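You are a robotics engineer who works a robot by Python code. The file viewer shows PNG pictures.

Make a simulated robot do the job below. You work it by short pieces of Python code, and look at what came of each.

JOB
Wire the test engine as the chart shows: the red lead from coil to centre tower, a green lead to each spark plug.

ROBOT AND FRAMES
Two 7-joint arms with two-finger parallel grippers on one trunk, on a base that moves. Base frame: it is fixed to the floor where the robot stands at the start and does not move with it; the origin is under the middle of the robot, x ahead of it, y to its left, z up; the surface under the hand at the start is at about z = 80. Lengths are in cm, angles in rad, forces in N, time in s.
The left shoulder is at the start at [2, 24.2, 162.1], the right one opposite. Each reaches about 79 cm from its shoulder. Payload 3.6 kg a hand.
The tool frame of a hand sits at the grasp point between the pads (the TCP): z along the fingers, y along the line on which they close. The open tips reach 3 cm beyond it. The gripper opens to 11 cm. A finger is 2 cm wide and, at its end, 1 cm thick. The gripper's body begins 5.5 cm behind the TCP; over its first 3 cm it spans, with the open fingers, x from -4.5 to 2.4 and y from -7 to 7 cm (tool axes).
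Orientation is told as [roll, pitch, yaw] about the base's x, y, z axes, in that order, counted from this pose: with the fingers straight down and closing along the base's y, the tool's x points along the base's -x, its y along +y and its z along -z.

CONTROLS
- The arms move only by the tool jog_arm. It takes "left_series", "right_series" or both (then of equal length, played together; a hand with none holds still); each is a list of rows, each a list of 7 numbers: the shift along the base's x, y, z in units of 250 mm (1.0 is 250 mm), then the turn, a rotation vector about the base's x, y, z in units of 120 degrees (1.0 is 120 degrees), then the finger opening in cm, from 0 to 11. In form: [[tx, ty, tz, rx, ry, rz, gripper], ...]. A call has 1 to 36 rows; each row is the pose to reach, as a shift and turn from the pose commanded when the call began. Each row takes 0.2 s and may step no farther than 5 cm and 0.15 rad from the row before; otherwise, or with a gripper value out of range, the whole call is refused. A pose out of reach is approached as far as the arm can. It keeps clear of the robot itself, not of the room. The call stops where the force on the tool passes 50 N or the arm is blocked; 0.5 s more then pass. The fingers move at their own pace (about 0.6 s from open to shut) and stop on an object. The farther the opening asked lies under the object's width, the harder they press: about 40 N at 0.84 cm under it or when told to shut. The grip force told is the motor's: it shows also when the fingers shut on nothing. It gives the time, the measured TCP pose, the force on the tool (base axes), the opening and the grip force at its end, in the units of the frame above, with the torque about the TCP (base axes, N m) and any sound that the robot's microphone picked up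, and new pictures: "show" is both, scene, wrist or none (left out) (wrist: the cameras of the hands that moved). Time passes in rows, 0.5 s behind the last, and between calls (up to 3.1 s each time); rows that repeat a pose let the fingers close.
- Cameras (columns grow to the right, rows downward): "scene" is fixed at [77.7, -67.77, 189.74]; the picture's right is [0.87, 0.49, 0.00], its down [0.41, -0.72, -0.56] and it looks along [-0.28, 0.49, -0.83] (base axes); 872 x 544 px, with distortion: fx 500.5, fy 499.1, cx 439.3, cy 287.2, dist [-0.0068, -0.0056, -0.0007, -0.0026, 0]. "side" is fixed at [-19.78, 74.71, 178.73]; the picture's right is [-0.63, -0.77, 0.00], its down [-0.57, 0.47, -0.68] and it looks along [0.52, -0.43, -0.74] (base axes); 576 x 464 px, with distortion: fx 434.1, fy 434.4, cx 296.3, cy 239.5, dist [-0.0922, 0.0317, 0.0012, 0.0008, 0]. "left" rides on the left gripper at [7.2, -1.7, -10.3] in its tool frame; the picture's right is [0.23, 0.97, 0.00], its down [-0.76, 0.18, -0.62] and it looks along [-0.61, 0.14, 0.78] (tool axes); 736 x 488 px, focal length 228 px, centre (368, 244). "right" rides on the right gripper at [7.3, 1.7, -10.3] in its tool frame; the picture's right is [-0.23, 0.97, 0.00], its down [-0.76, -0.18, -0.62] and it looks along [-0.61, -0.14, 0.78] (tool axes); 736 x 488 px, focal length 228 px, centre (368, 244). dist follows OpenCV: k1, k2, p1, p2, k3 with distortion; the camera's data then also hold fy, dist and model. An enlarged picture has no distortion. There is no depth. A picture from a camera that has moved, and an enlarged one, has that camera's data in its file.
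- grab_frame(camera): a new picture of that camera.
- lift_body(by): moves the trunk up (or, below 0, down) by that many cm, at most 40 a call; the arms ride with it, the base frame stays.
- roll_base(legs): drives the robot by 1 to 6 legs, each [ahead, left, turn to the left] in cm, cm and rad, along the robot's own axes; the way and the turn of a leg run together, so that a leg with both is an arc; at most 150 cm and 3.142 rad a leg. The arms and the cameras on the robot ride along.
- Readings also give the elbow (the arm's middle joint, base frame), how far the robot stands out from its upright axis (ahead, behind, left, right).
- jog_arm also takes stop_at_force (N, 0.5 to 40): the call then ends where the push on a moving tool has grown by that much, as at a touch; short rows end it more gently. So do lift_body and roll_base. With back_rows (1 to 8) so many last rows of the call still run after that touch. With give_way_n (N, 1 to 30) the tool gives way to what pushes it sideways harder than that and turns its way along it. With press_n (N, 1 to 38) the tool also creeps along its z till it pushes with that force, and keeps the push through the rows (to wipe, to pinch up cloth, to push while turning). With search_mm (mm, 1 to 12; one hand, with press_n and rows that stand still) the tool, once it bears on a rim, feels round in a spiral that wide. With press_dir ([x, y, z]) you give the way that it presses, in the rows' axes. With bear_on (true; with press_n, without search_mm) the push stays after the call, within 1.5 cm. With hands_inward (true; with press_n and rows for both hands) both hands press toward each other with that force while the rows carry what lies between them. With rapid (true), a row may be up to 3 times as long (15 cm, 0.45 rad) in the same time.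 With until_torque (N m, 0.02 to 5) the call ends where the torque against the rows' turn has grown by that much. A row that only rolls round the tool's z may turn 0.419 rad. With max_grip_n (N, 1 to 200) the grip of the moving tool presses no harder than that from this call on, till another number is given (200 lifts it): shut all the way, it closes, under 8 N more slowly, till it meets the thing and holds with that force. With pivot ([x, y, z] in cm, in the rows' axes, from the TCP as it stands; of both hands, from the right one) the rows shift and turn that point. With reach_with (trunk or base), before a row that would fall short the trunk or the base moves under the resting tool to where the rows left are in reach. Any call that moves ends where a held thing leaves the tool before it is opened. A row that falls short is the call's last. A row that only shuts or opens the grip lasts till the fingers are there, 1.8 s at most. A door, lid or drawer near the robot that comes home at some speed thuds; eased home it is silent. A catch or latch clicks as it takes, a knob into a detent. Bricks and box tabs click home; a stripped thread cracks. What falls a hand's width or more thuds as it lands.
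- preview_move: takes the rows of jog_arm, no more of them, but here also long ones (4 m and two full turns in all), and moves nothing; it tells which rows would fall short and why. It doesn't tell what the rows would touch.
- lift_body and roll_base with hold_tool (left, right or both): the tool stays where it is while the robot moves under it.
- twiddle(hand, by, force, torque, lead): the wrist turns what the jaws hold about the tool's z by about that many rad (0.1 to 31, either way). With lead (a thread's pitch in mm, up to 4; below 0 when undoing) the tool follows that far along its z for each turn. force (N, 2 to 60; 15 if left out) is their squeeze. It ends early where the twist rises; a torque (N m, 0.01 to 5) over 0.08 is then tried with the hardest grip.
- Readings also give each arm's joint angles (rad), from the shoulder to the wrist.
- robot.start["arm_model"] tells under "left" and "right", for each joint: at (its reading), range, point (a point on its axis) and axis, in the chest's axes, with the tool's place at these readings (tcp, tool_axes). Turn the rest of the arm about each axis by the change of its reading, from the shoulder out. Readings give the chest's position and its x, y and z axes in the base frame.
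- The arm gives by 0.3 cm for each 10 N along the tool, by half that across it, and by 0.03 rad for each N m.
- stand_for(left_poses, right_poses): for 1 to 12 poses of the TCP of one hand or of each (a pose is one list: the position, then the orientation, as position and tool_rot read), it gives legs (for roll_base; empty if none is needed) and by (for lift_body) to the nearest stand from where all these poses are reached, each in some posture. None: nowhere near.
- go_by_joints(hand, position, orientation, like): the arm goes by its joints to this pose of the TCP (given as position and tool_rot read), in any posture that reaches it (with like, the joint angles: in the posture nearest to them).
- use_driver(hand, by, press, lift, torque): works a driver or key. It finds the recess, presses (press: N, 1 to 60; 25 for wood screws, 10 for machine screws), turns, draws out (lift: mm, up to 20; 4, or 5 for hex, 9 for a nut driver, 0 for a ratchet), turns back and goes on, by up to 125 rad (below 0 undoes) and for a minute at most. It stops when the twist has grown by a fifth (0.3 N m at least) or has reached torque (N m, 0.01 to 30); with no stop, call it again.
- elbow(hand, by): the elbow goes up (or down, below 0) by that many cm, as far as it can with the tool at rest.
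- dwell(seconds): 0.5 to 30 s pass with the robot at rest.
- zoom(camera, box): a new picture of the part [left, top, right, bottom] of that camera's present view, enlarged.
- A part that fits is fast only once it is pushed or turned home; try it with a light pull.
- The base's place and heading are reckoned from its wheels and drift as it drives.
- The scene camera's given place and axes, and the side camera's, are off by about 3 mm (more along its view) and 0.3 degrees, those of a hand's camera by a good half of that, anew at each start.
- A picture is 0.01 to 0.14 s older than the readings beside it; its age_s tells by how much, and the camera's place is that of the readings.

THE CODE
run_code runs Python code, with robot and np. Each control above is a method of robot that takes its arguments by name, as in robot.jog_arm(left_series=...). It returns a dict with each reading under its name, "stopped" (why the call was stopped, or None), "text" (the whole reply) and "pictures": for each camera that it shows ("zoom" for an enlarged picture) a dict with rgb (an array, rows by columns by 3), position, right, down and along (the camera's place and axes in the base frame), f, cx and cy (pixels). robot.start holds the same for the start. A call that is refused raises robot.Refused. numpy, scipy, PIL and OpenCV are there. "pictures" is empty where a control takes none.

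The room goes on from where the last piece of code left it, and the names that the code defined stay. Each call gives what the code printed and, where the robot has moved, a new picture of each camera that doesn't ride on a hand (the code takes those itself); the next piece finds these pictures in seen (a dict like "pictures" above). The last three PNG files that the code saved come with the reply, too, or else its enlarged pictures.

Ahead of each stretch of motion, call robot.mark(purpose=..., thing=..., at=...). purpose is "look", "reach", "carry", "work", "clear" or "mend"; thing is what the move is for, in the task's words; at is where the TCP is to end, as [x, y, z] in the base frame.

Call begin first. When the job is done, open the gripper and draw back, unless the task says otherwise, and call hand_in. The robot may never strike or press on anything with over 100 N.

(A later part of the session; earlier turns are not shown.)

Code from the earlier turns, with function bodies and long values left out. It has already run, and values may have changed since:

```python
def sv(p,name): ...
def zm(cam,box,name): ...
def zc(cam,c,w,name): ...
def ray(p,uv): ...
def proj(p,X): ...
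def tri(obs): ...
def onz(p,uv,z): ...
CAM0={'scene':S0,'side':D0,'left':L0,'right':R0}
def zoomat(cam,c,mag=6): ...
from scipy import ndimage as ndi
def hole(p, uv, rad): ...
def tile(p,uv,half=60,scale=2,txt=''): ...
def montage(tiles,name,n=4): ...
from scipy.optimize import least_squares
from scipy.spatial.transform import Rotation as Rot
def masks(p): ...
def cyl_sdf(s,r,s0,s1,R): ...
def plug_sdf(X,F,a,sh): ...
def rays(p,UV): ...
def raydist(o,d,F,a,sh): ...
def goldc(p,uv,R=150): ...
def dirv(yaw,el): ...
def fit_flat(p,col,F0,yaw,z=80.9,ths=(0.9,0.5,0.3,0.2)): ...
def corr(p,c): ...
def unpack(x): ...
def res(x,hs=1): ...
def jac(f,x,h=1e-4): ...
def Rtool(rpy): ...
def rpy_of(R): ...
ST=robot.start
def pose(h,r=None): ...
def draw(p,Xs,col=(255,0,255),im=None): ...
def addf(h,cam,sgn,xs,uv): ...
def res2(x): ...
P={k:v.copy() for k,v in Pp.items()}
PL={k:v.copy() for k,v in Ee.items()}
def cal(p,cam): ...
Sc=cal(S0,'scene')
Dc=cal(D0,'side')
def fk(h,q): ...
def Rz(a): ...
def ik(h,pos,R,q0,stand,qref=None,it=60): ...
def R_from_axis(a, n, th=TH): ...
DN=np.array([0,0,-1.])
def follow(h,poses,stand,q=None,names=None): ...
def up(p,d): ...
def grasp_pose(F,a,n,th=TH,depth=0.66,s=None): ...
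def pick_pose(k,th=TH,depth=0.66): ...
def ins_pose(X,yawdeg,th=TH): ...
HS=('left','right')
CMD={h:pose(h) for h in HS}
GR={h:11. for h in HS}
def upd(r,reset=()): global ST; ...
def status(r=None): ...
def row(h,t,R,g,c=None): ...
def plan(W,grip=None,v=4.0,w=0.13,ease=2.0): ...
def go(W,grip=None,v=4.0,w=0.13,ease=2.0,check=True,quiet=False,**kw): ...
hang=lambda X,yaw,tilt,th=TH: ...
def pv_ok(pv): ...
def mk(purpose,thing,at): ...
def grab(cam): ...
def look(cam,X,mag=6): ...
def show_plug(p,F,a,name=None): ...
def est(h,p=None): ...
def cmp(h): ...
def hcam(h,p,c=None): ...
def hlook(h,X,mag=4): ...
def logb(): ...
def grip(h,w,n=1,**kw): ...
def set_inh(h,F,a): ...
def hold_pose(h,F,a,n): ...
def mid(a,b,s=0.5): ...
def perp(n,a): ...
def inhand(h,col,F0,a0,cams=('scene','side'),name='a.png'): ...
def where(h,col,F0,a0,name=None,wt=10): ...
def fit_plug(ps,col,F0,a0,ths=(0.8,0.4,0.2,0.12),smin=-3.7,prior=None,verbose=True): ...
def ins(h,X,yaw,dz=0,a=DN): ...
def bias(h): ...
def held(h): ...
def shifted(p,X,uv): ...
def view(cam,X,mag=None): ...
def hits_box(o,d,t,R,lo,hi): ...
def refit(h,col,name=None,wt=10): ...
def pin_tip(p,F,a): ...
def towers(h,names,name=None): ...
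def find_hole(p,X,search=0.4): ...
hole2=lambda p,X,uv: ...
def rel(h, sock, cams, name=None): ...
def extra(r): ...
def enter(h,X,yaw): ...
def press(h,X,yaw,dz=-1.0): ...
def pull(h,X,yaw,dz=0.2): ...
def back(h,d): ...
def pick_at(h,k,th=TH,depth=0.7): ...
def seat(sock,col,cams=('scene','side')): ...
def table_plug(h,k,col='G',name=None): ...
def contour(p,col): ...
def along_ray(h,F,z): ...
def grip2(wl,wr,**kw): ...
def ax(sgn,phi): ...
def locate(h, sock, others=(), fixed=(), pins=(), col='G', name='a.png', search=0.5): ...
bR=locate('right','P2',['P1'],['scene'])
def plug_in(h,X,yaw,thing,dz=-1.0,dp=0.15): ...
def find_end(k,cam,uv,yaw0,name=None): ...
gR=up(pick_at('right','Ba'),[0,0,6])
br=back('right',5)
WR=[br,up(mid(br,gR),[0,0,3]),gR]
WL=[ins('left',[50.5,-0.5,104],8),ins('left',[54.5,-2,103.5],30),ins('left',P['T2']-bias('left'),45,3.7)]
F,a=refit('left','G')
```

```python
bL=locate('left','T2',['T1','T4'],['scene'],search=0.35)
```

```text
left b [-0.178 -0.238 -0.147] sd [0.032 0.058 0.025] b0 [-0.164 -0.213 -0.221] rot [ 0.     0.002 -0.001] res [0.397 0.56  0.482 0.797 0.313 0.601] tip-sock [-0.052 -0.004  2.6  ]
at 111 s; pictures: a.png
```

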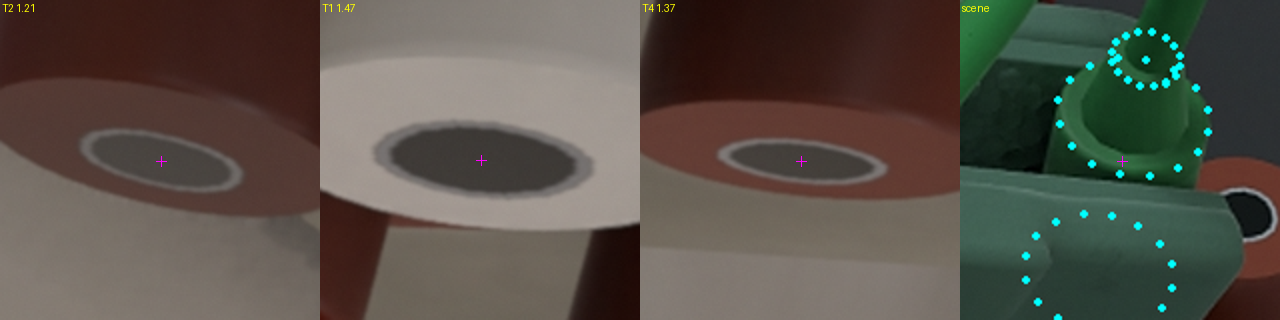

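```python
X=plug_in('left',P['T2']-bL,45,'green lead into tower 2')
```

```text
enter F [3.7, 3.0, 2.7]
  >> heard: snap
press F [3.0, 1.1, 22.0]
pull F [0.2, -0.8, -4.7]
at 116 s; pictures: scene, side, a.png, b.png, c.png
```

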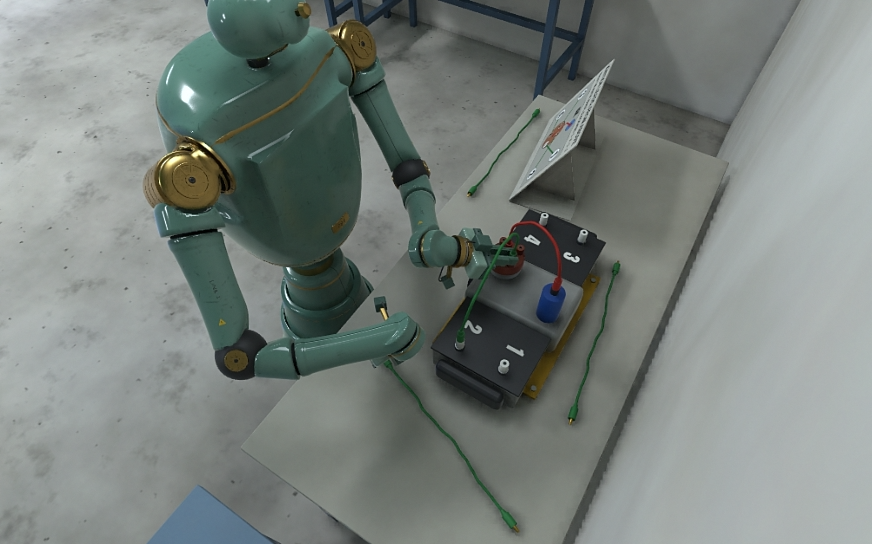

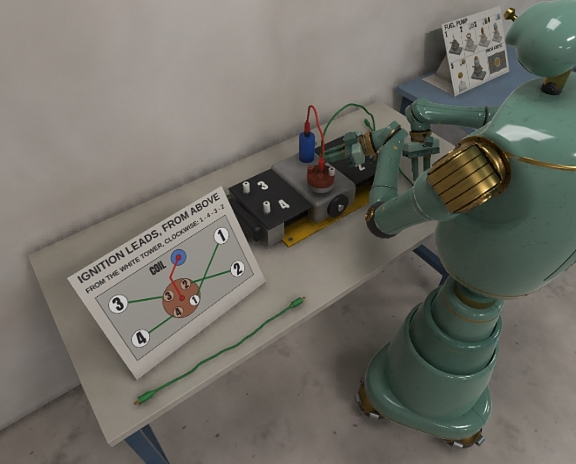

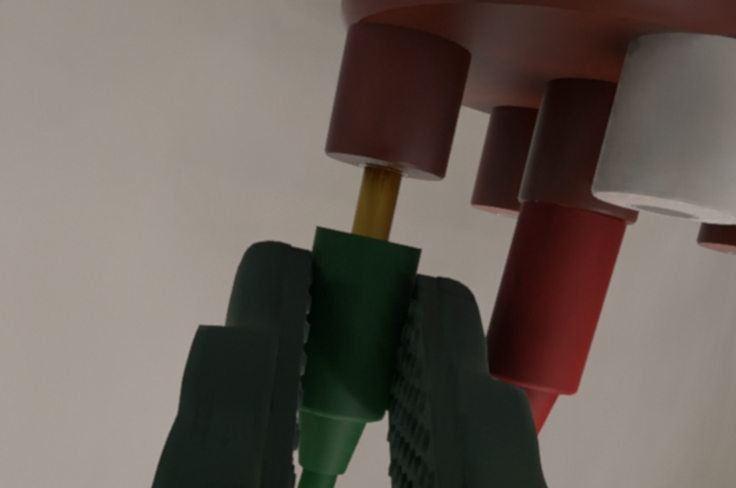

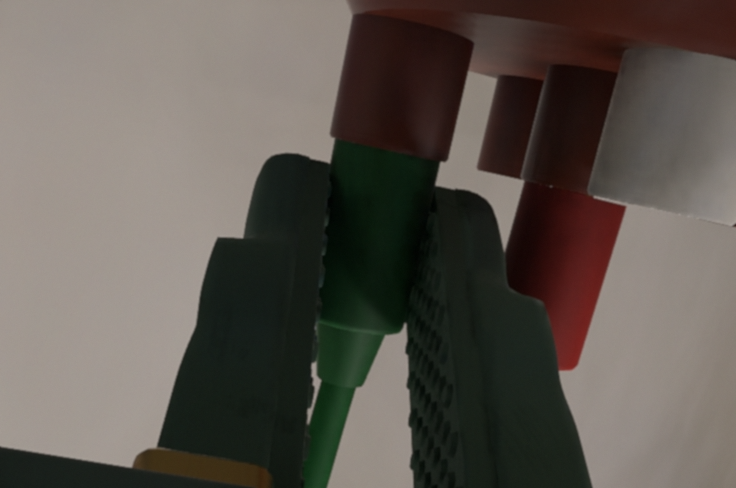

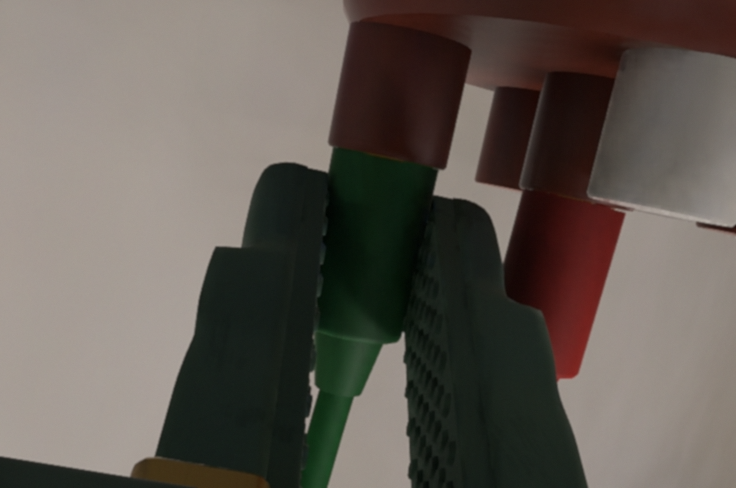

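```python
def release(h,X,yaw,w,thing):
    g=ins(h,X,yaw,0.0);mk('clear',thing,g[0]-5*g[1][:,2])
    r=robot.jog_arm(**{h+'_series':[row(h,*g,0),row(h,*g,w)]});upd(r);CMD[h]=g;GR[h]=w;print('release',r['stopped'],ST[h+'_force'],ST[h+'_grip_width'])
release('left',X,45,2.15,'green lead for spark plug 2')
go({'left':[back('left',6)]},v=1.6,quiet=True);logb();print(ST['left_force'])
sv(hlook('left',X+[0,0,1],4),'b.png')
FR,aR=table_plug('right','Ba',name='a.png')
montage(seat('T2','G')+seat('P2','G'),'c.png')
```

```text
release None [0.5, 0.2, -0.5] 2.16
[0.4, 0.2, -0.4]
  fit n [166] med 0.003
right Ba [ 38.578 -28.254  80.812] [-0.927  0.375  0.   ] d [-0.042 -0.199 -0.027]
T2 gap [np.float64(0.0), np.float64(-0.1)]
P2 gap [np.float64(-0.14), np.float64(-0.3)]
at 118 s; pictures: scene, side, b.png, a.png, c.png
```

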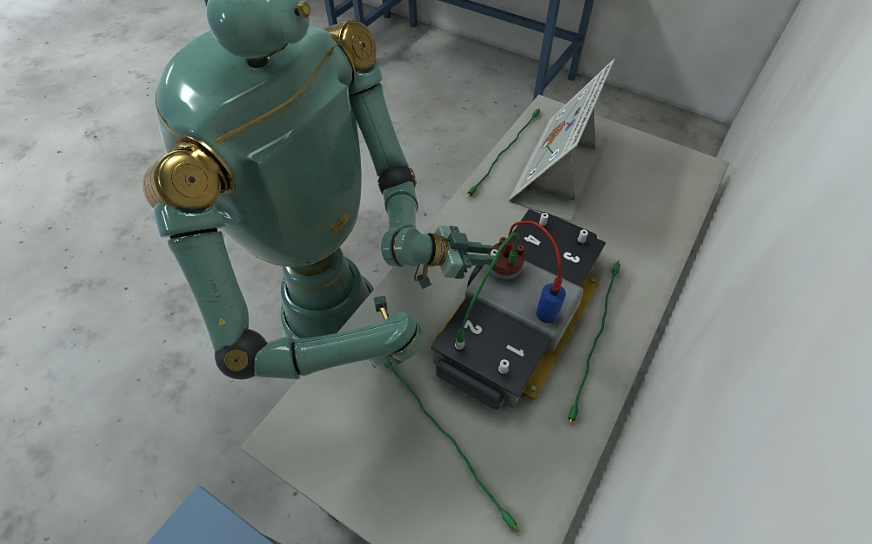

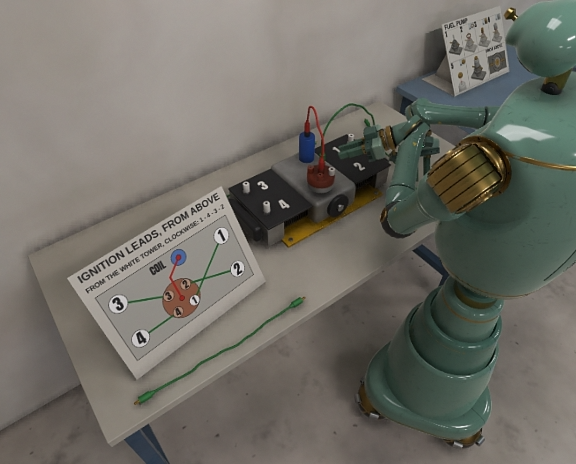

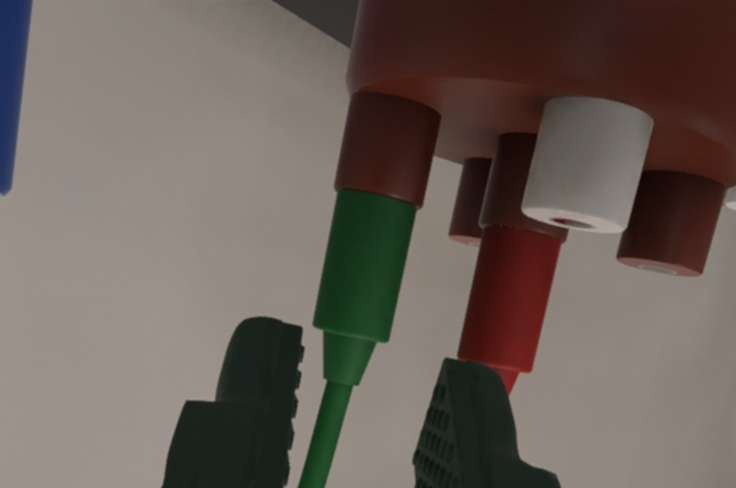

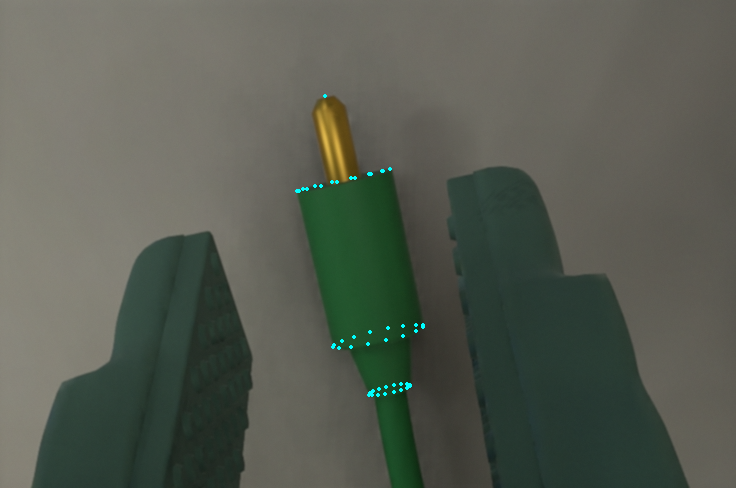

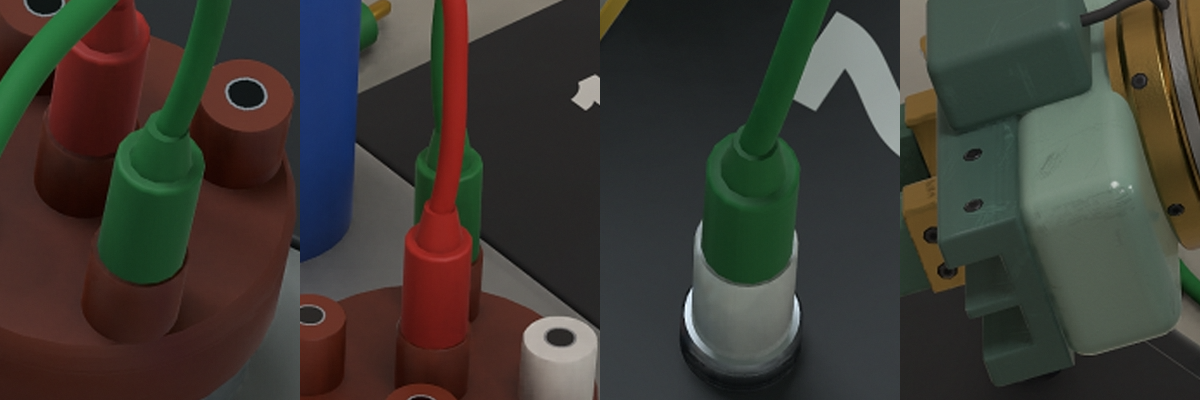

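```python
g=grasp_pose(FR,aR,DN,depth=0.7);mk('reach','green lead for spark plug 1',g[0])
go({'right':[g]},v=1.8,quiet=True);print(ST['right_force']);assert ST['right_force'][2]<5
grip('right',0);logb();set_inh('right',FR,aR);F,a=refit('right','G','a.png');set_inh('right',F,a)
WR=[hold_pose('right',[41,-32,90],[-0.95,0.2,0],DN),hold_pose('right',[51,-46,110],[-0.5,-0.85,0],[0.6,-0.3,-0.75]),hold_pose('right',[55,-49,124],[0.1,-1,0],[1,0,-0.4]),hold_pose('right',[56,-48,137],[0.33,-0.94,0],[1,0.3,-0.05])]
mk('carry','green lead for spark plug 1',WR[-1][0])
go({'right':WR},v=3,ease=4);logb()
```

```text
[0.4, -0.4, 0.1]
t 120.7 stopped None
  left [51.52, -4.05, 102.81] [0.0, -1.14, 0.779] F [1.1, 0.0, 0.6] w 2.16 0.0 q [ 0.53 -0.16 -0.87  1.56 -0.04 -2.4   2.18] elb [22.54, 6.02, 102.47] err [-0.14 -0.23 -0.3 ]
  right [40.9, -29.12, 83.24] [-0.001, 0.438, -0.388] F [0.7, 0.6, -0.4] w 1.54 39.7 q [ 0.64  0.48 -0.9   1.39  1.82 -2.08  1.74] elb [24.15, -47.69, 105.66] err [-0.08  0.11 -0.01]
in hand right (array([ 1.319, -0.   ,  3.309]), array([ 0.906, -0.   ,  0.423])) 65.0
  fit n [195] med 0.003
moved in hand [-0.059  0.015  0.167] [-0.003 -0.007  0.004]
in hand right (array([ 1.445, -0.008,  3.183]), array([ 0.908, -0.007,  0.419])) 65.2514107187792
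rows 29
t 126.9 stopped None
  left [51.51, -4.06, 102.81] [0.002, -1.14, 0.779] F [0.2, 0.1, -0.2] w 2.16 0.2 q [ 0.53 -0.15 -0.88  1.56 -0.04 -2.4   2.19] elb [22.71, 6.0, 102.63] err [-0.15 -0.24 -0.3 ]
  right [53.02, -46.17, 137.02] [-1.529, 0.014, 1.477] F [0.2, -0.3, 0.2] w 1.54 39.9 q [ 1.73  1.4  -1.32  2.32  0.78 -1.27  0.04] elb [15.64, -65.29, 130.64] err [ 0.05  0.09 -0.09]
at 128 s; pictures: scene, side, a.png
```

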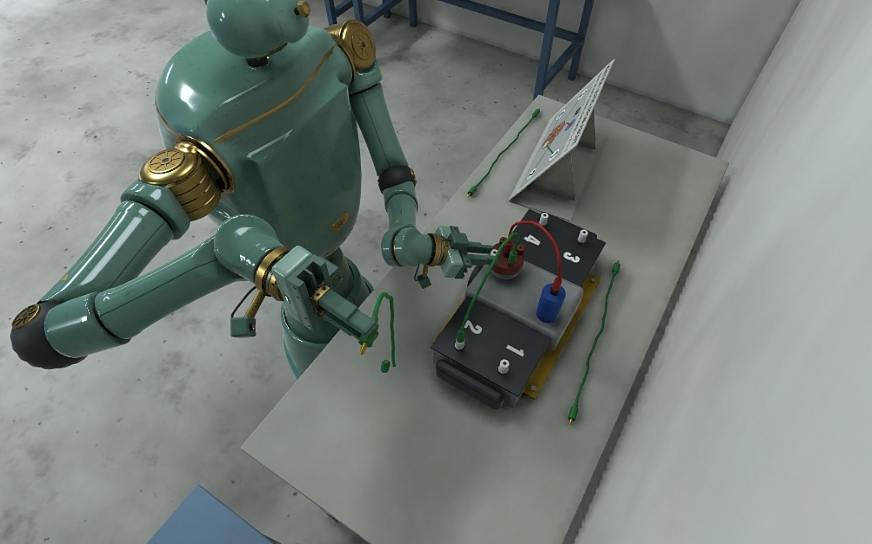

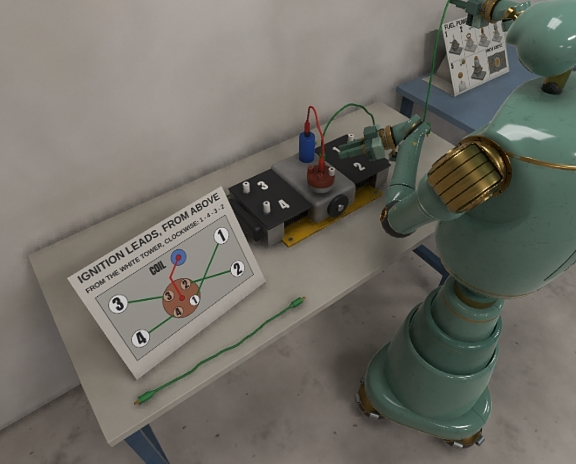

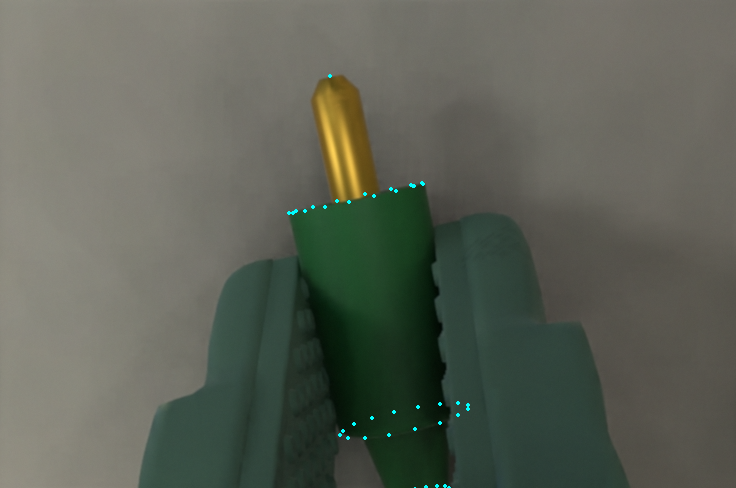

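```python
X=np.array([50,-34,96.]);sv(look('scene',X,5),'a.png');sv(look('side',X+[0,0,10],3),'b.png')
```

```text
at 133 s; pictures: a.png, b.png
```

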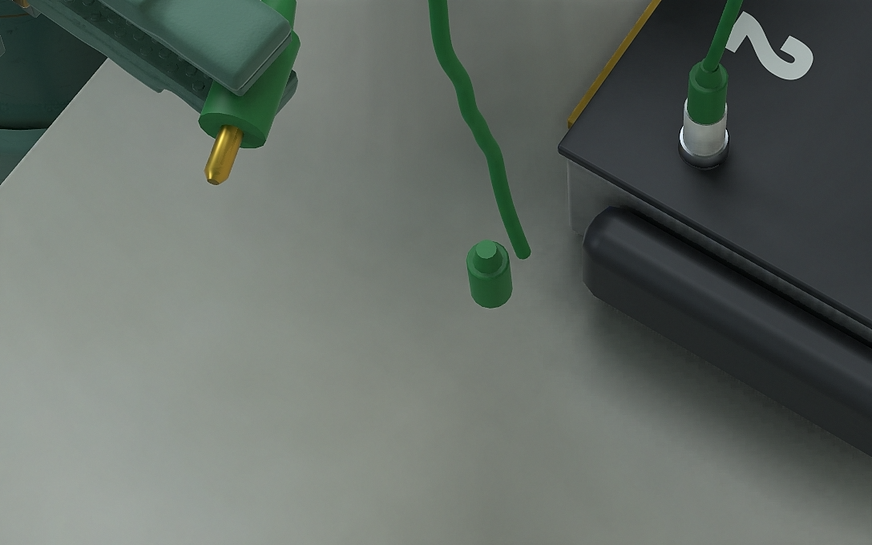

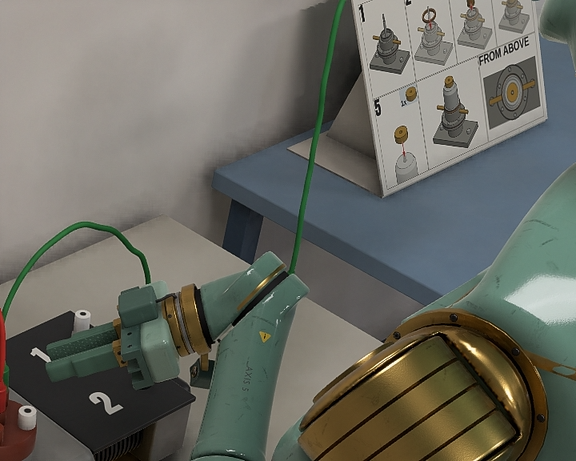

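```python
p1=look('scene',X,5);sv(p1,'a.png');p2=look('side',X+[0,0,10],3);sv(p2,'b.png')
```

```text
at 134 s; pictures: a.png, b.png
```

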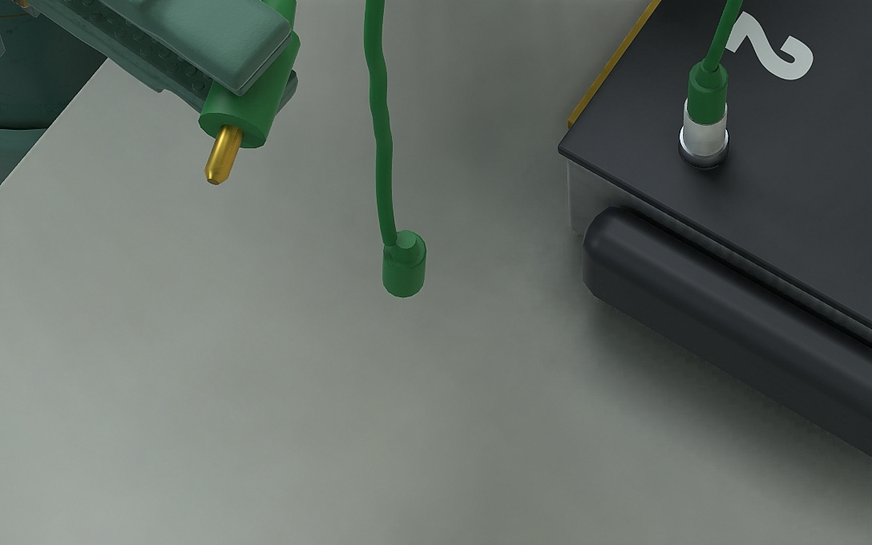

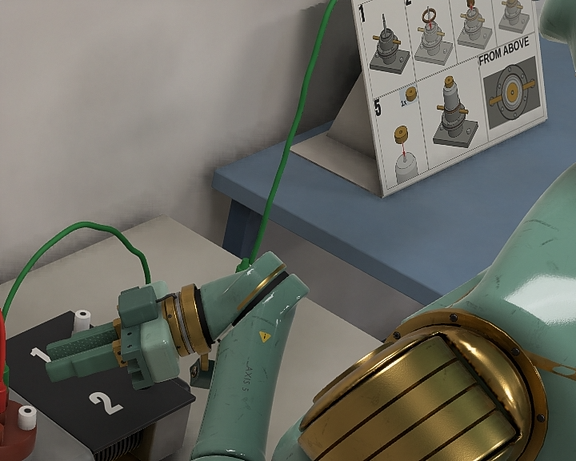

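```python
X=np.array([50.5,-34,95.]);n_=dirv(np.radians(-50),0)
WL=[ins_pose([49,-12,100],0),ins_pose(X-8*n_,-50)]
mk('reach','green lead for spark plug 1',ins_pose(X,-50)[0])
go({'left':WL},{'left':4.2});logb();sv(grab('left'),'a.png')
```

```text
rows 15
t 138.6 stopped None
  left [43.58, -26.11, 97.16] [0.011, -1.135, -0.887] F [-0.6, 0.0, 0.0] w 4.24 0.2 q [ 1.03  0.17 -1.73  1.74  0.09 -0.95  1.57] elb [32.86, 15.58, 110.59] err [-0.18 -0.14 -0.43]
  right [53.02, -46.22, 137.02] [-1.527, 0.014, 1.477] F [-0.5, 0.4, -1.5] w 1.54 40.6 q [ 1.73  1.4  -1.32  2.32  0.78 -1.27  0.04] elb [15.52, -65.25, 130.5] err [ 0.05  0.04 -0.09]
at 140 s; pictures: scene, side, a.png
```

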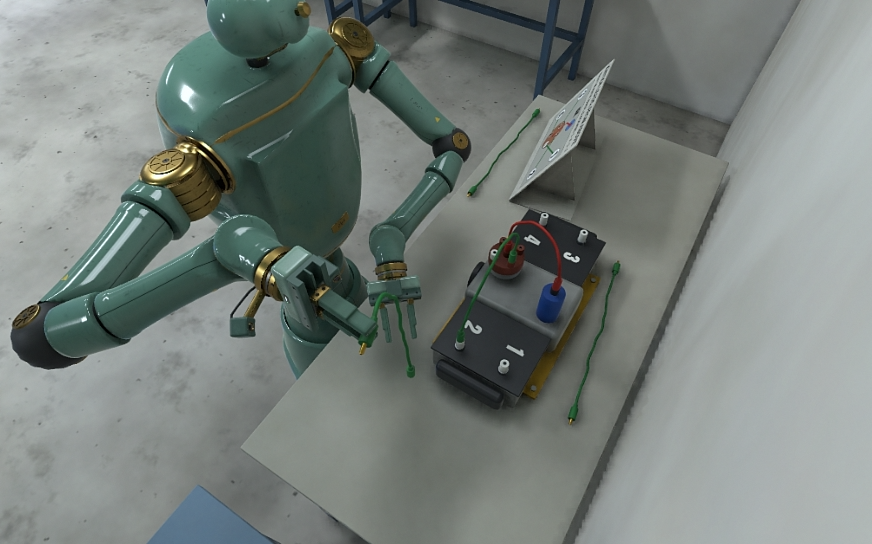

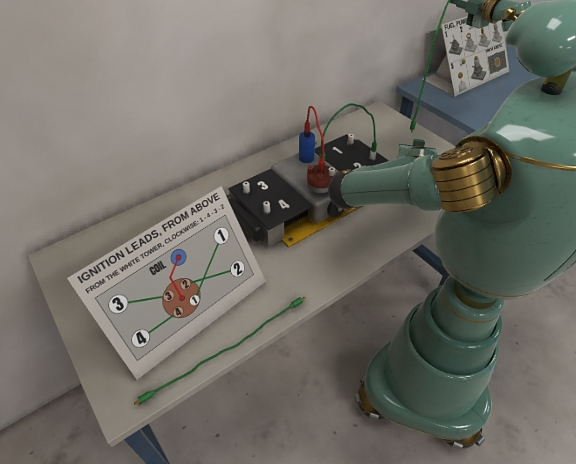

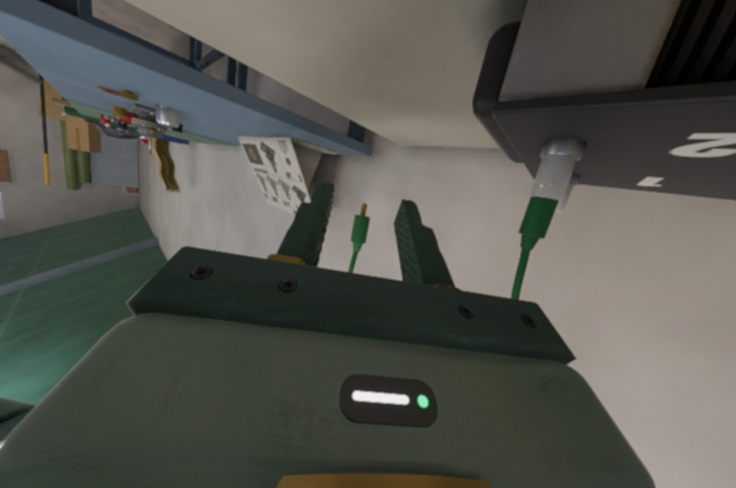

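```python
def blob_boot(p,X,col='G'):
    g,r,y=masks(p);m=ndi.binary_fill_holes(r if col=='R' else g);sc=p['f']/((X-p['position'])@p['along'])
    dt=ndi.distance_transform_edt(m);l,n=ndi.label(dt>0.62*sc);c=proj(p,X);best=None
    for i in range(1,n+1):
        ys,xs=np.nonzero(l==i);u=np.array([xs.mean(),ys.mean()])
        if best is None or np.linalg.norm(u-c)<np.linalg.norm(best-c):best=u
    return best
def sample(h,X,cams=('scene','side')):
    ph=hlook(h,X-bias(h),5);ph['fingers2']=(*CMD[h],ST[h+'_grip_width']/2);pw=dict(ph);pw['position']=ph['position']+bias(h)
    ps=[look(c,X) for c in cams]
    X,e=tri([(p,blob_boot(p,X)) for p in ps+[pw]])
    pw['fingers2']=(CMD[h][0]+bias(h),CMD[h][1],ST[h+'_grip_width']/2)
    Fw,aw=fit_plug(ps if len(ps)>1 else ps+[pw],'G',X+1.4*DN,DN,verbose=False)
    Fh,ah=fit_plug([ph],'G',Fw-bias(h),aw,prior=lambda F,a:np.repeat(a-aw,10),verbose=False)
    print(np.round(e,2),'fixed',Fw,aw,'hand',Fh+bias(h));return Fw,aw,Fh,ph
X=tri([(Sc,(411,372)),(Dc,(413,125))])[0];print(X)
for i in range(4): Fw,aw,Fh,ph=sample('left',X)
show_plug(ph,Fh,aw,'a.png')
```

```text
[ 51.702 -34.595  99.106]
[0.08 0.09 0.12] fixed [ 51.579 -34.46   97.741] [-0.027  0.006 -1.   ] hand [ 51.766 -34.586  97.911]
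[0.08 0.09 0.12] fixed [ 51.579 -34.46   97.741] [-0.027  0.006 -1.   ] hand [ 51.749 -34.562  97.907]
[0.08 0.09 0.12] fixed [ 51.58  -34.461  97.741] [-0.027  0.006 -1.   ] hand [ 51.753 -34.566  97.9  ]
[0.08 0.09 0.12] fixed [ 51.58  -34.461  97.741] [-0.027  0.006 -1.   ] hand [ 51.802 -34.623  97.917]
at 158 s; pictures: a.png
```

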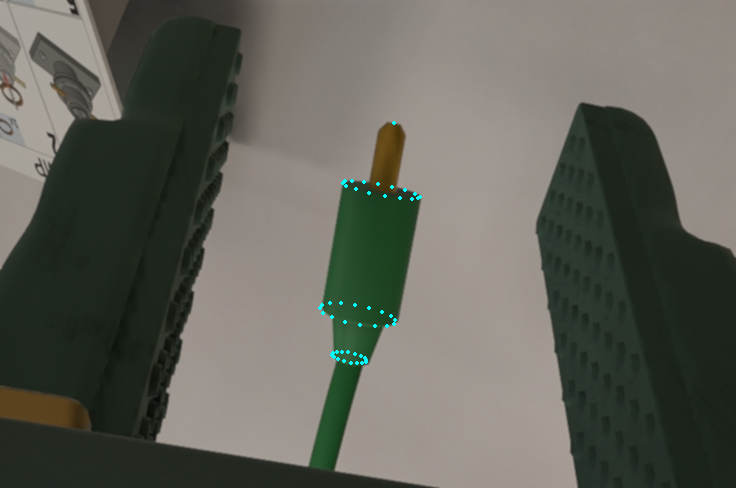

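```python
Ft=(Fh+Fw-bias('left'))/2;Ft[2]=Fh[2]
g=grasp_pose(Ft,aw,perp(dirv(np.radians(-47),0),aw),depth=1.05,s=-2.25)
mk('reach','green lead for spark plug 1',g[0])
go({'left':[g]},{'left':3.6},v=2.2,ease=3,quiet=True);logb()
def where(h,col,F0,a0,name=None,wt=10):
    p=hlook(h,F0-1.2*a0,4);p['fingers2']=(*CMD[h],ST[h+'_grip_width']/2)
    F,a=fit_plug([p],col,F0,a0,ths=(0.9,0.5,0.25,0.12,0.06),prior=lambda F,a:np.repeat(a-a0,wt))
    t,R=CMD[h];c0=t+R@np.array([-1,0,3.]);n=perp(R[:,2],a);print(ST['clock'],F,a,'depth %.2f s %.2f lat %.2f'%((c0-F)@n,(c0-F)@a,(F-1.4*a-t)@R[:,1]))
    if name:show_plug(p,F,a,name)
    return F,a
F1,a1=where('left','G',Ft,aw,'a.png')
```

```text
fit n [154] med 0.002
160.5 [ 51.852 -34.26   98.02 ] [-0.032 -0.006 -0.999] depth 1.19 s -2.39 lat 0.10
at 162 s; pictures: scene, side, a.png
```

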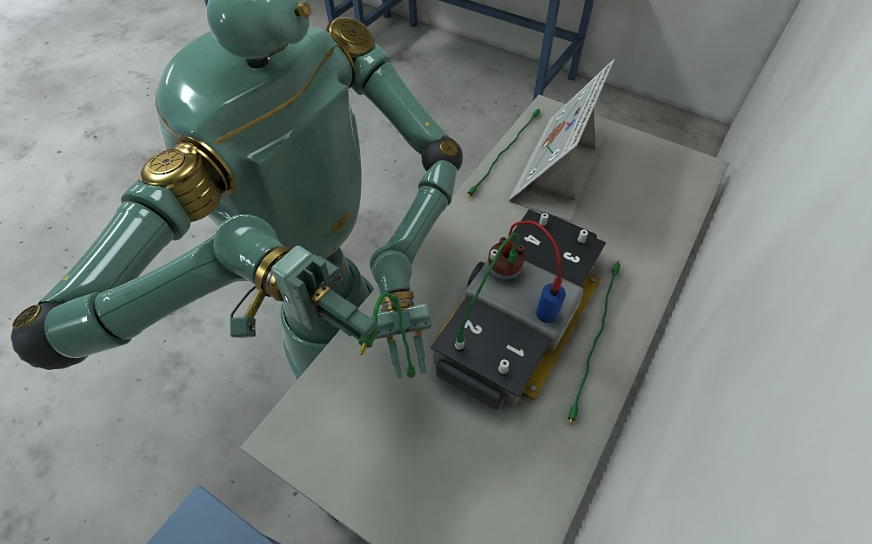

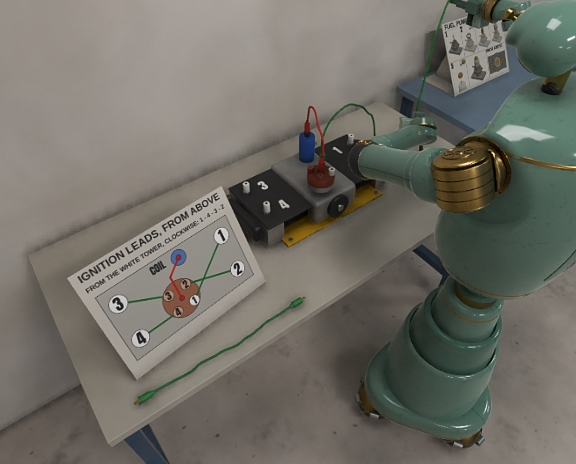

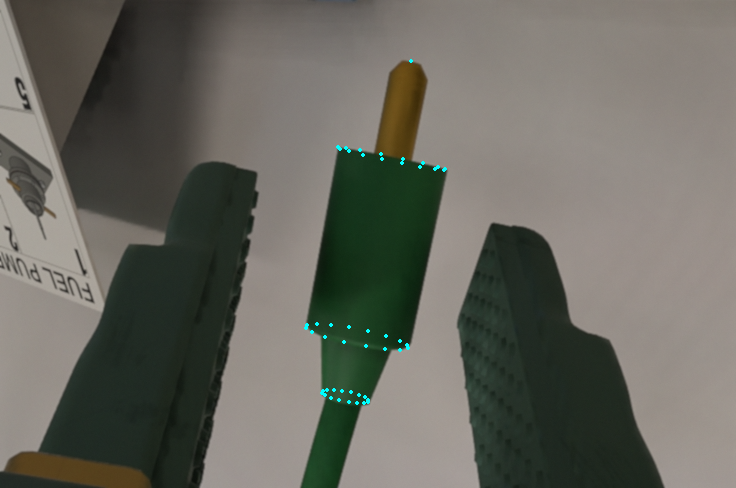

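```python
F1,a1=where('left','G',Ft,aw,'a.png')
```

```text
fit n [156] med 0.002
160.5 [ 51.782 -34.2    97.971] [-0.035 -0.004 -0.999] depth 1.28 s -2.44 lat 0.09
at 166 s; pictures: a.png
```

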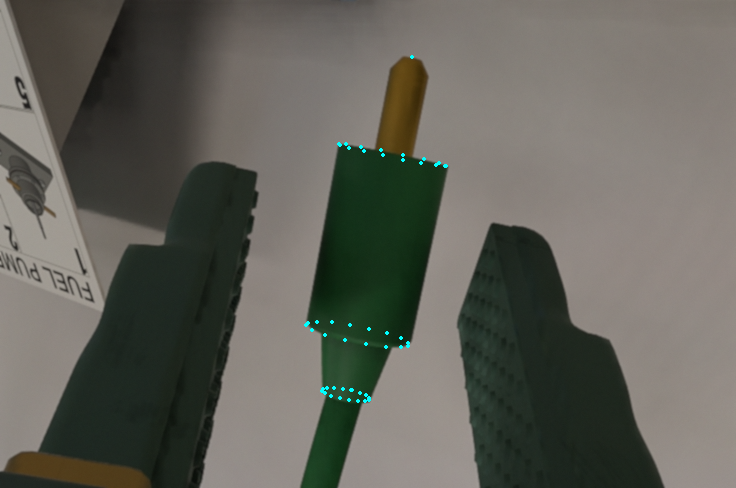

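```python
grip('left',0,max_grip_n=6)
F1,a1=where('left','G',F1,aw,'a.png');sv(look('scene',F1,8),'b.png')
```

```text
t 171.2 stopped None
  left [50.31, -33.17, 100.38] [-0.025, -1.109, -0.8] F [-1.3, 0.1, 0.3] w 1.61 4.0 q [ 1.16 -0.09 -1.68  1.37  0.3  -0.85  1.48] elb [34.74, 7.59, 114.34] err [-0.22 -0.27 -0.44]
  right [53.05, -46.2, 137.01] [-1.527, 0.014, 1.477] F [0.3, 0.1, -1.3] w 1.54 40.0 q [ 1.73  1.4  -1.32  2.32  0.78 -1.27  0.04] elb [16.03, -65.34, 130.28] err [ 0.08  0.06 -0.1 ]
  fit n [165] med 0.002
171.2 [ 51.687 -34.212  97.946] [-0.028 -0.    -1.   ] depth 1.34 s -2.47 lat -0.00
at 173 s; pictures: scene, side, a.png, b.png
```

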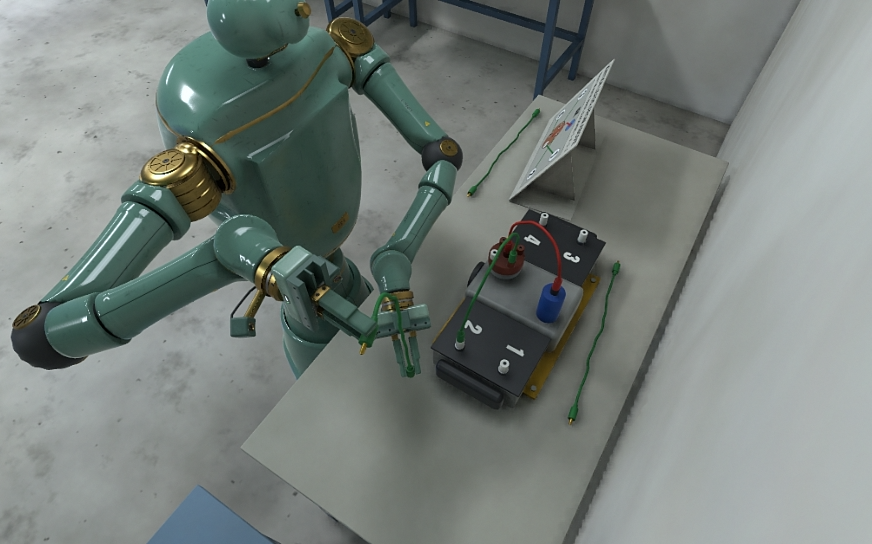

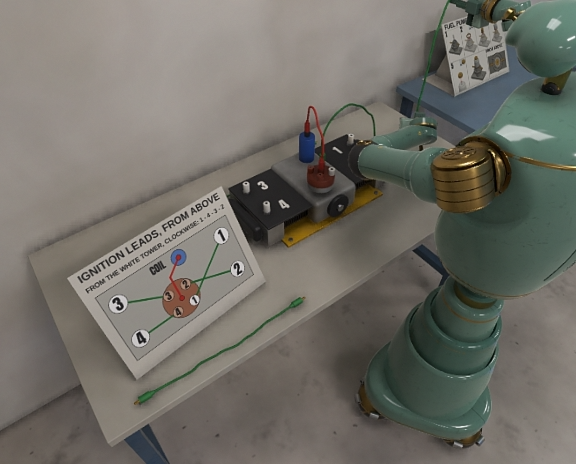

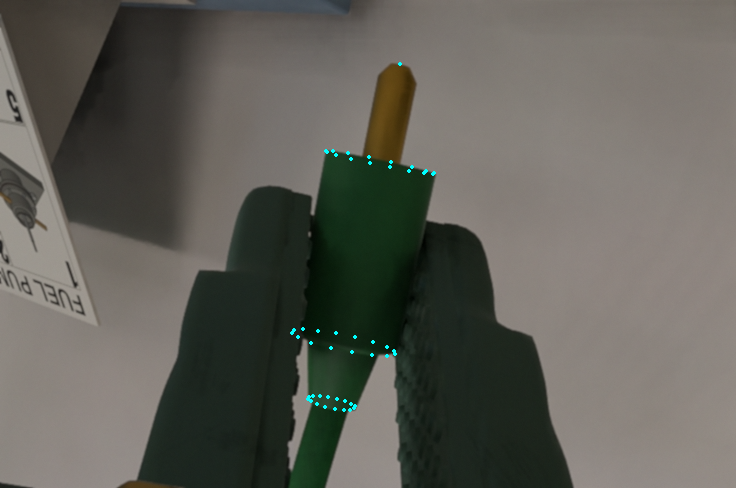

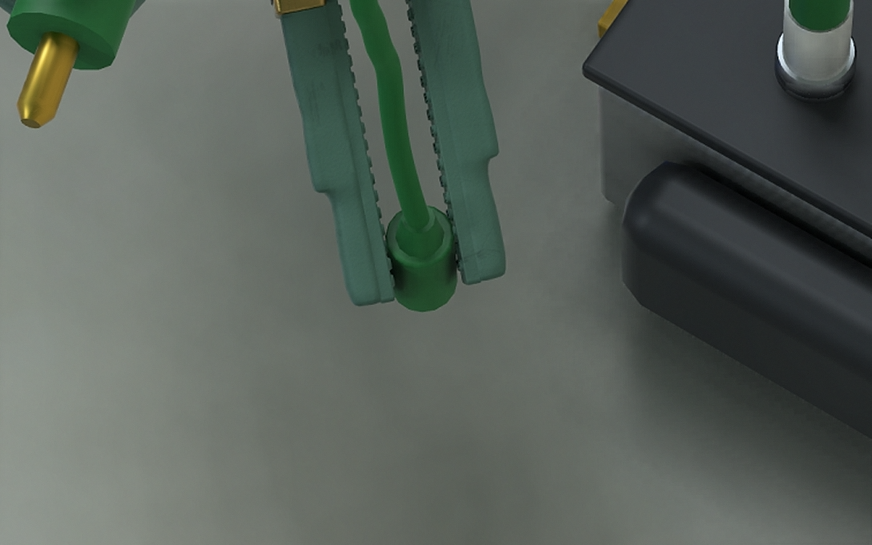

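```python
set_inh('left',F1,a1)
WL=[ins('left',[49,-22,102],-30),ins('left',[49.5,-8,105],0),ins('left',[51.5,0,104],12),ins('left',P['T1']-bias('left'),15,4.2)]
WR=[hold_pose('right',[58,-40,135],[0.3,-0.9,-0.3],dirv(np.radians(25),0)),hold_pose('right',[64,-30,125],[0.35,-0.55,-0.75],dirv(np.radians(45),0)),hold_pose('right',[66.5,-24,109],[0.15,-0.2,-1],dirv(np.radians(65),0)),ins('right',P['P1']-bias('right'),70,4.5)]
mk('carry','green lead for spark plug 1',WR[-1][0])
go({'left':WL,'right':WR},v=3.3,max_grip_n=200);logb()
for h in HS:
    F,a=refit(h,'G');set_inh(h,F,a)
sv(grab('left'),'a.png');sv(grab('right'),'b.png');sv(look('side',[58,-8,104],3.5),'c.png')
```

```text
in hand left (array([ 1.801, -0.008,  2.842]), array([ 0.905, -0.004,  0.426])) 64.75956107670034
rows 20
t 178.8 stopped None
  left [50.63, 1.13, 104.96] [0.016, -1.131, 0.237] F [0.7, 0.2, -0.5] w 1.53 39.1 q [ 0.7   0.42 -1.15  2.1   0.39 -2.17  2.04] elb [25.9, 23.79, 105.6] err [-0.18 -0.14 -0.3 ]
  right [65.5, -22.78, 100.12] [0.015, -1.136, 1.205] F [0.3, -0.2, 0.4] w 1.54 40.3 q [ 1.07  0.48 -1.1   0.94  2.45 -0.98 -1.12] elb [32.5, -46.99, 114.08] err [-0.1   0.23 -0.27]
  fit n [200] med 0.003
moved in hand [ 0.019  0.013 -0.   ] [0.002 0.003 0.   ]
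in hand left (array([ 1.792, -0.   ,  2.861]), array([ 0.903, -0.002,  0.429])) 64.60928302027177
  fit n [194] med 0.005
moved in hand [ 0.    -0.006 -0.009] [ 0.001 -0.005  0.   ]
in hand right (array([ 1.455, -0.011,  3.182]), array([ 0.91 , -0.01 ,  0.415])) 65.49029551310953
at 179 s; pictures: scene, side, a.png, b.png, c.png
```

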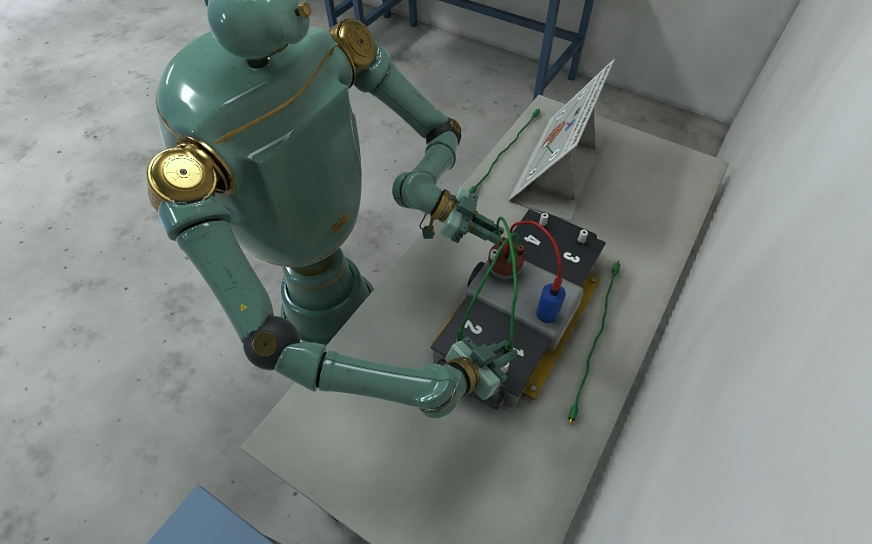

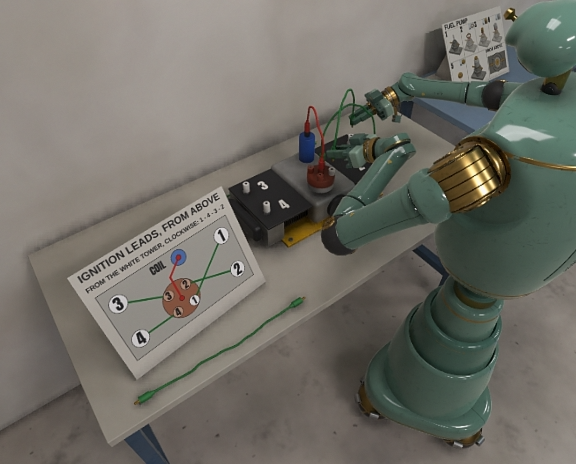

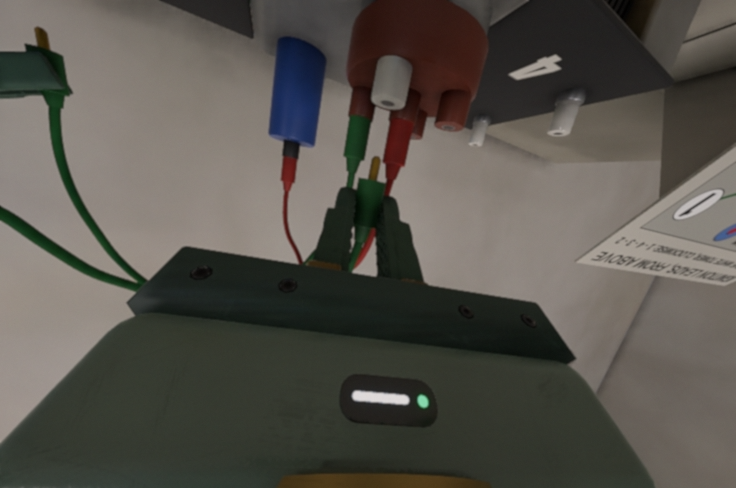

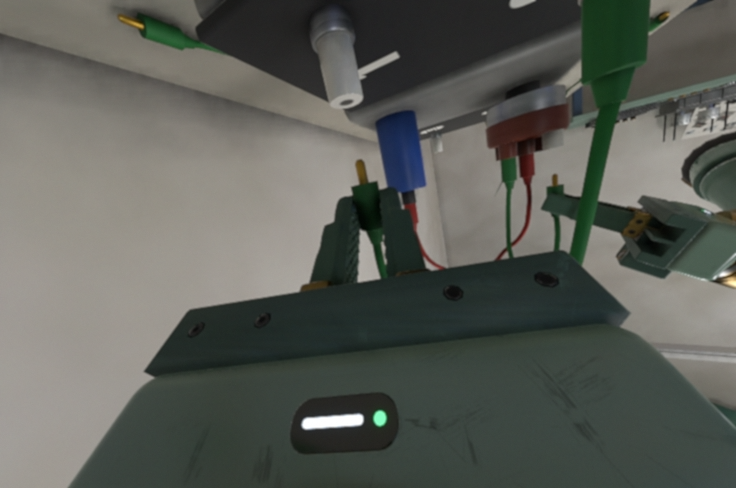

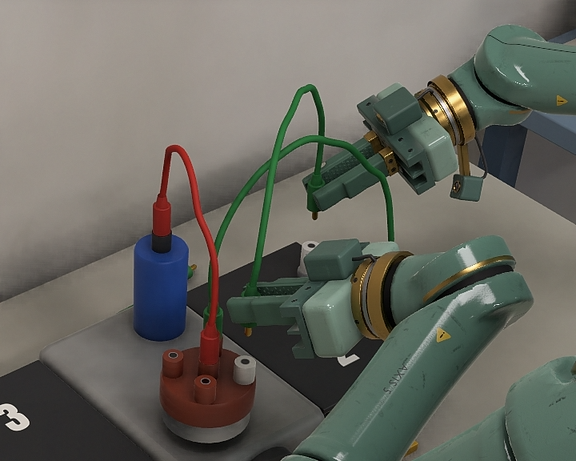

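```python
bL=locate('left','T1',['T4','P4'],pins=['side'],name='a.png',search=0.4)
bR=locate('right','P1',[],fixed=['scene'],pins=['side'],name='b.png')
```

```text
left b [-0.227 -0.205 -0.177] sd [0.045 0.026 0.025] b0 [-0.143 -0.165 -0.253] rot [ 0.002 -0.002 -0.006] res [0.598 1.661 0.605 0.066 0.494 0.792] tip-sock [-0.028 -0.005  3.098]
right b [-0.086  0.092 -0.032] sd [0.028 0.041 0.027] b0 [-0.065  0.087 -0.14 ] rot [-0.001  0.001  0.   ] res [0.547 0.315 0.571 1.154 1.01 ] tip-sock [-0.006 -0.027  3.35 ]
at 179 s; pictures: a.png, b.png
```

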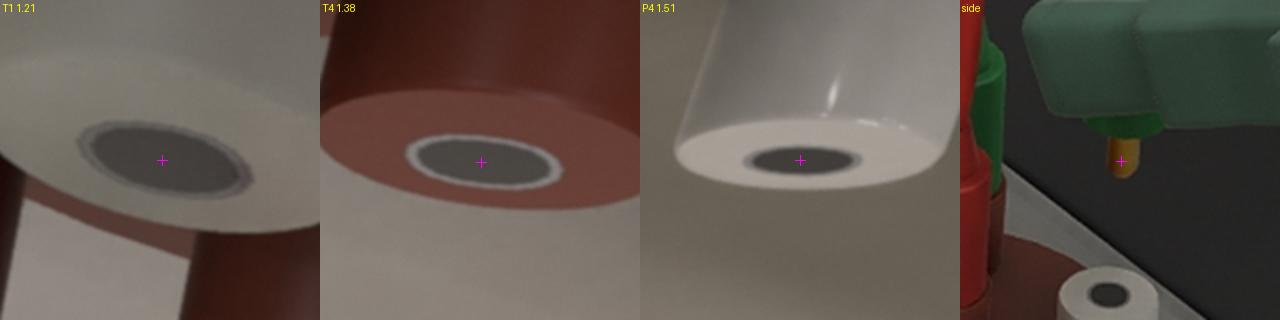

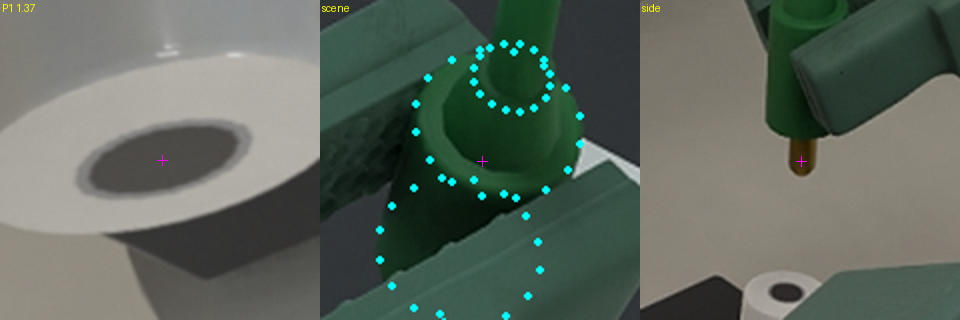

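```python
XR=plug_in('right',P['P1']-bR+0.05*dirv(np.radians(70),0),70,'green lead into spark plug 1',dz=-1.15,dp=0.17)
```

```text
enter F [-2.4, 1.3, 2.4]
  >> heard: snap
press F [-4.3, -0.5, 21.9]
pull F [-0.4, -0.1, -2.6]
at 185 s; pictures: scene, side, a.png, b.png, c.png
```

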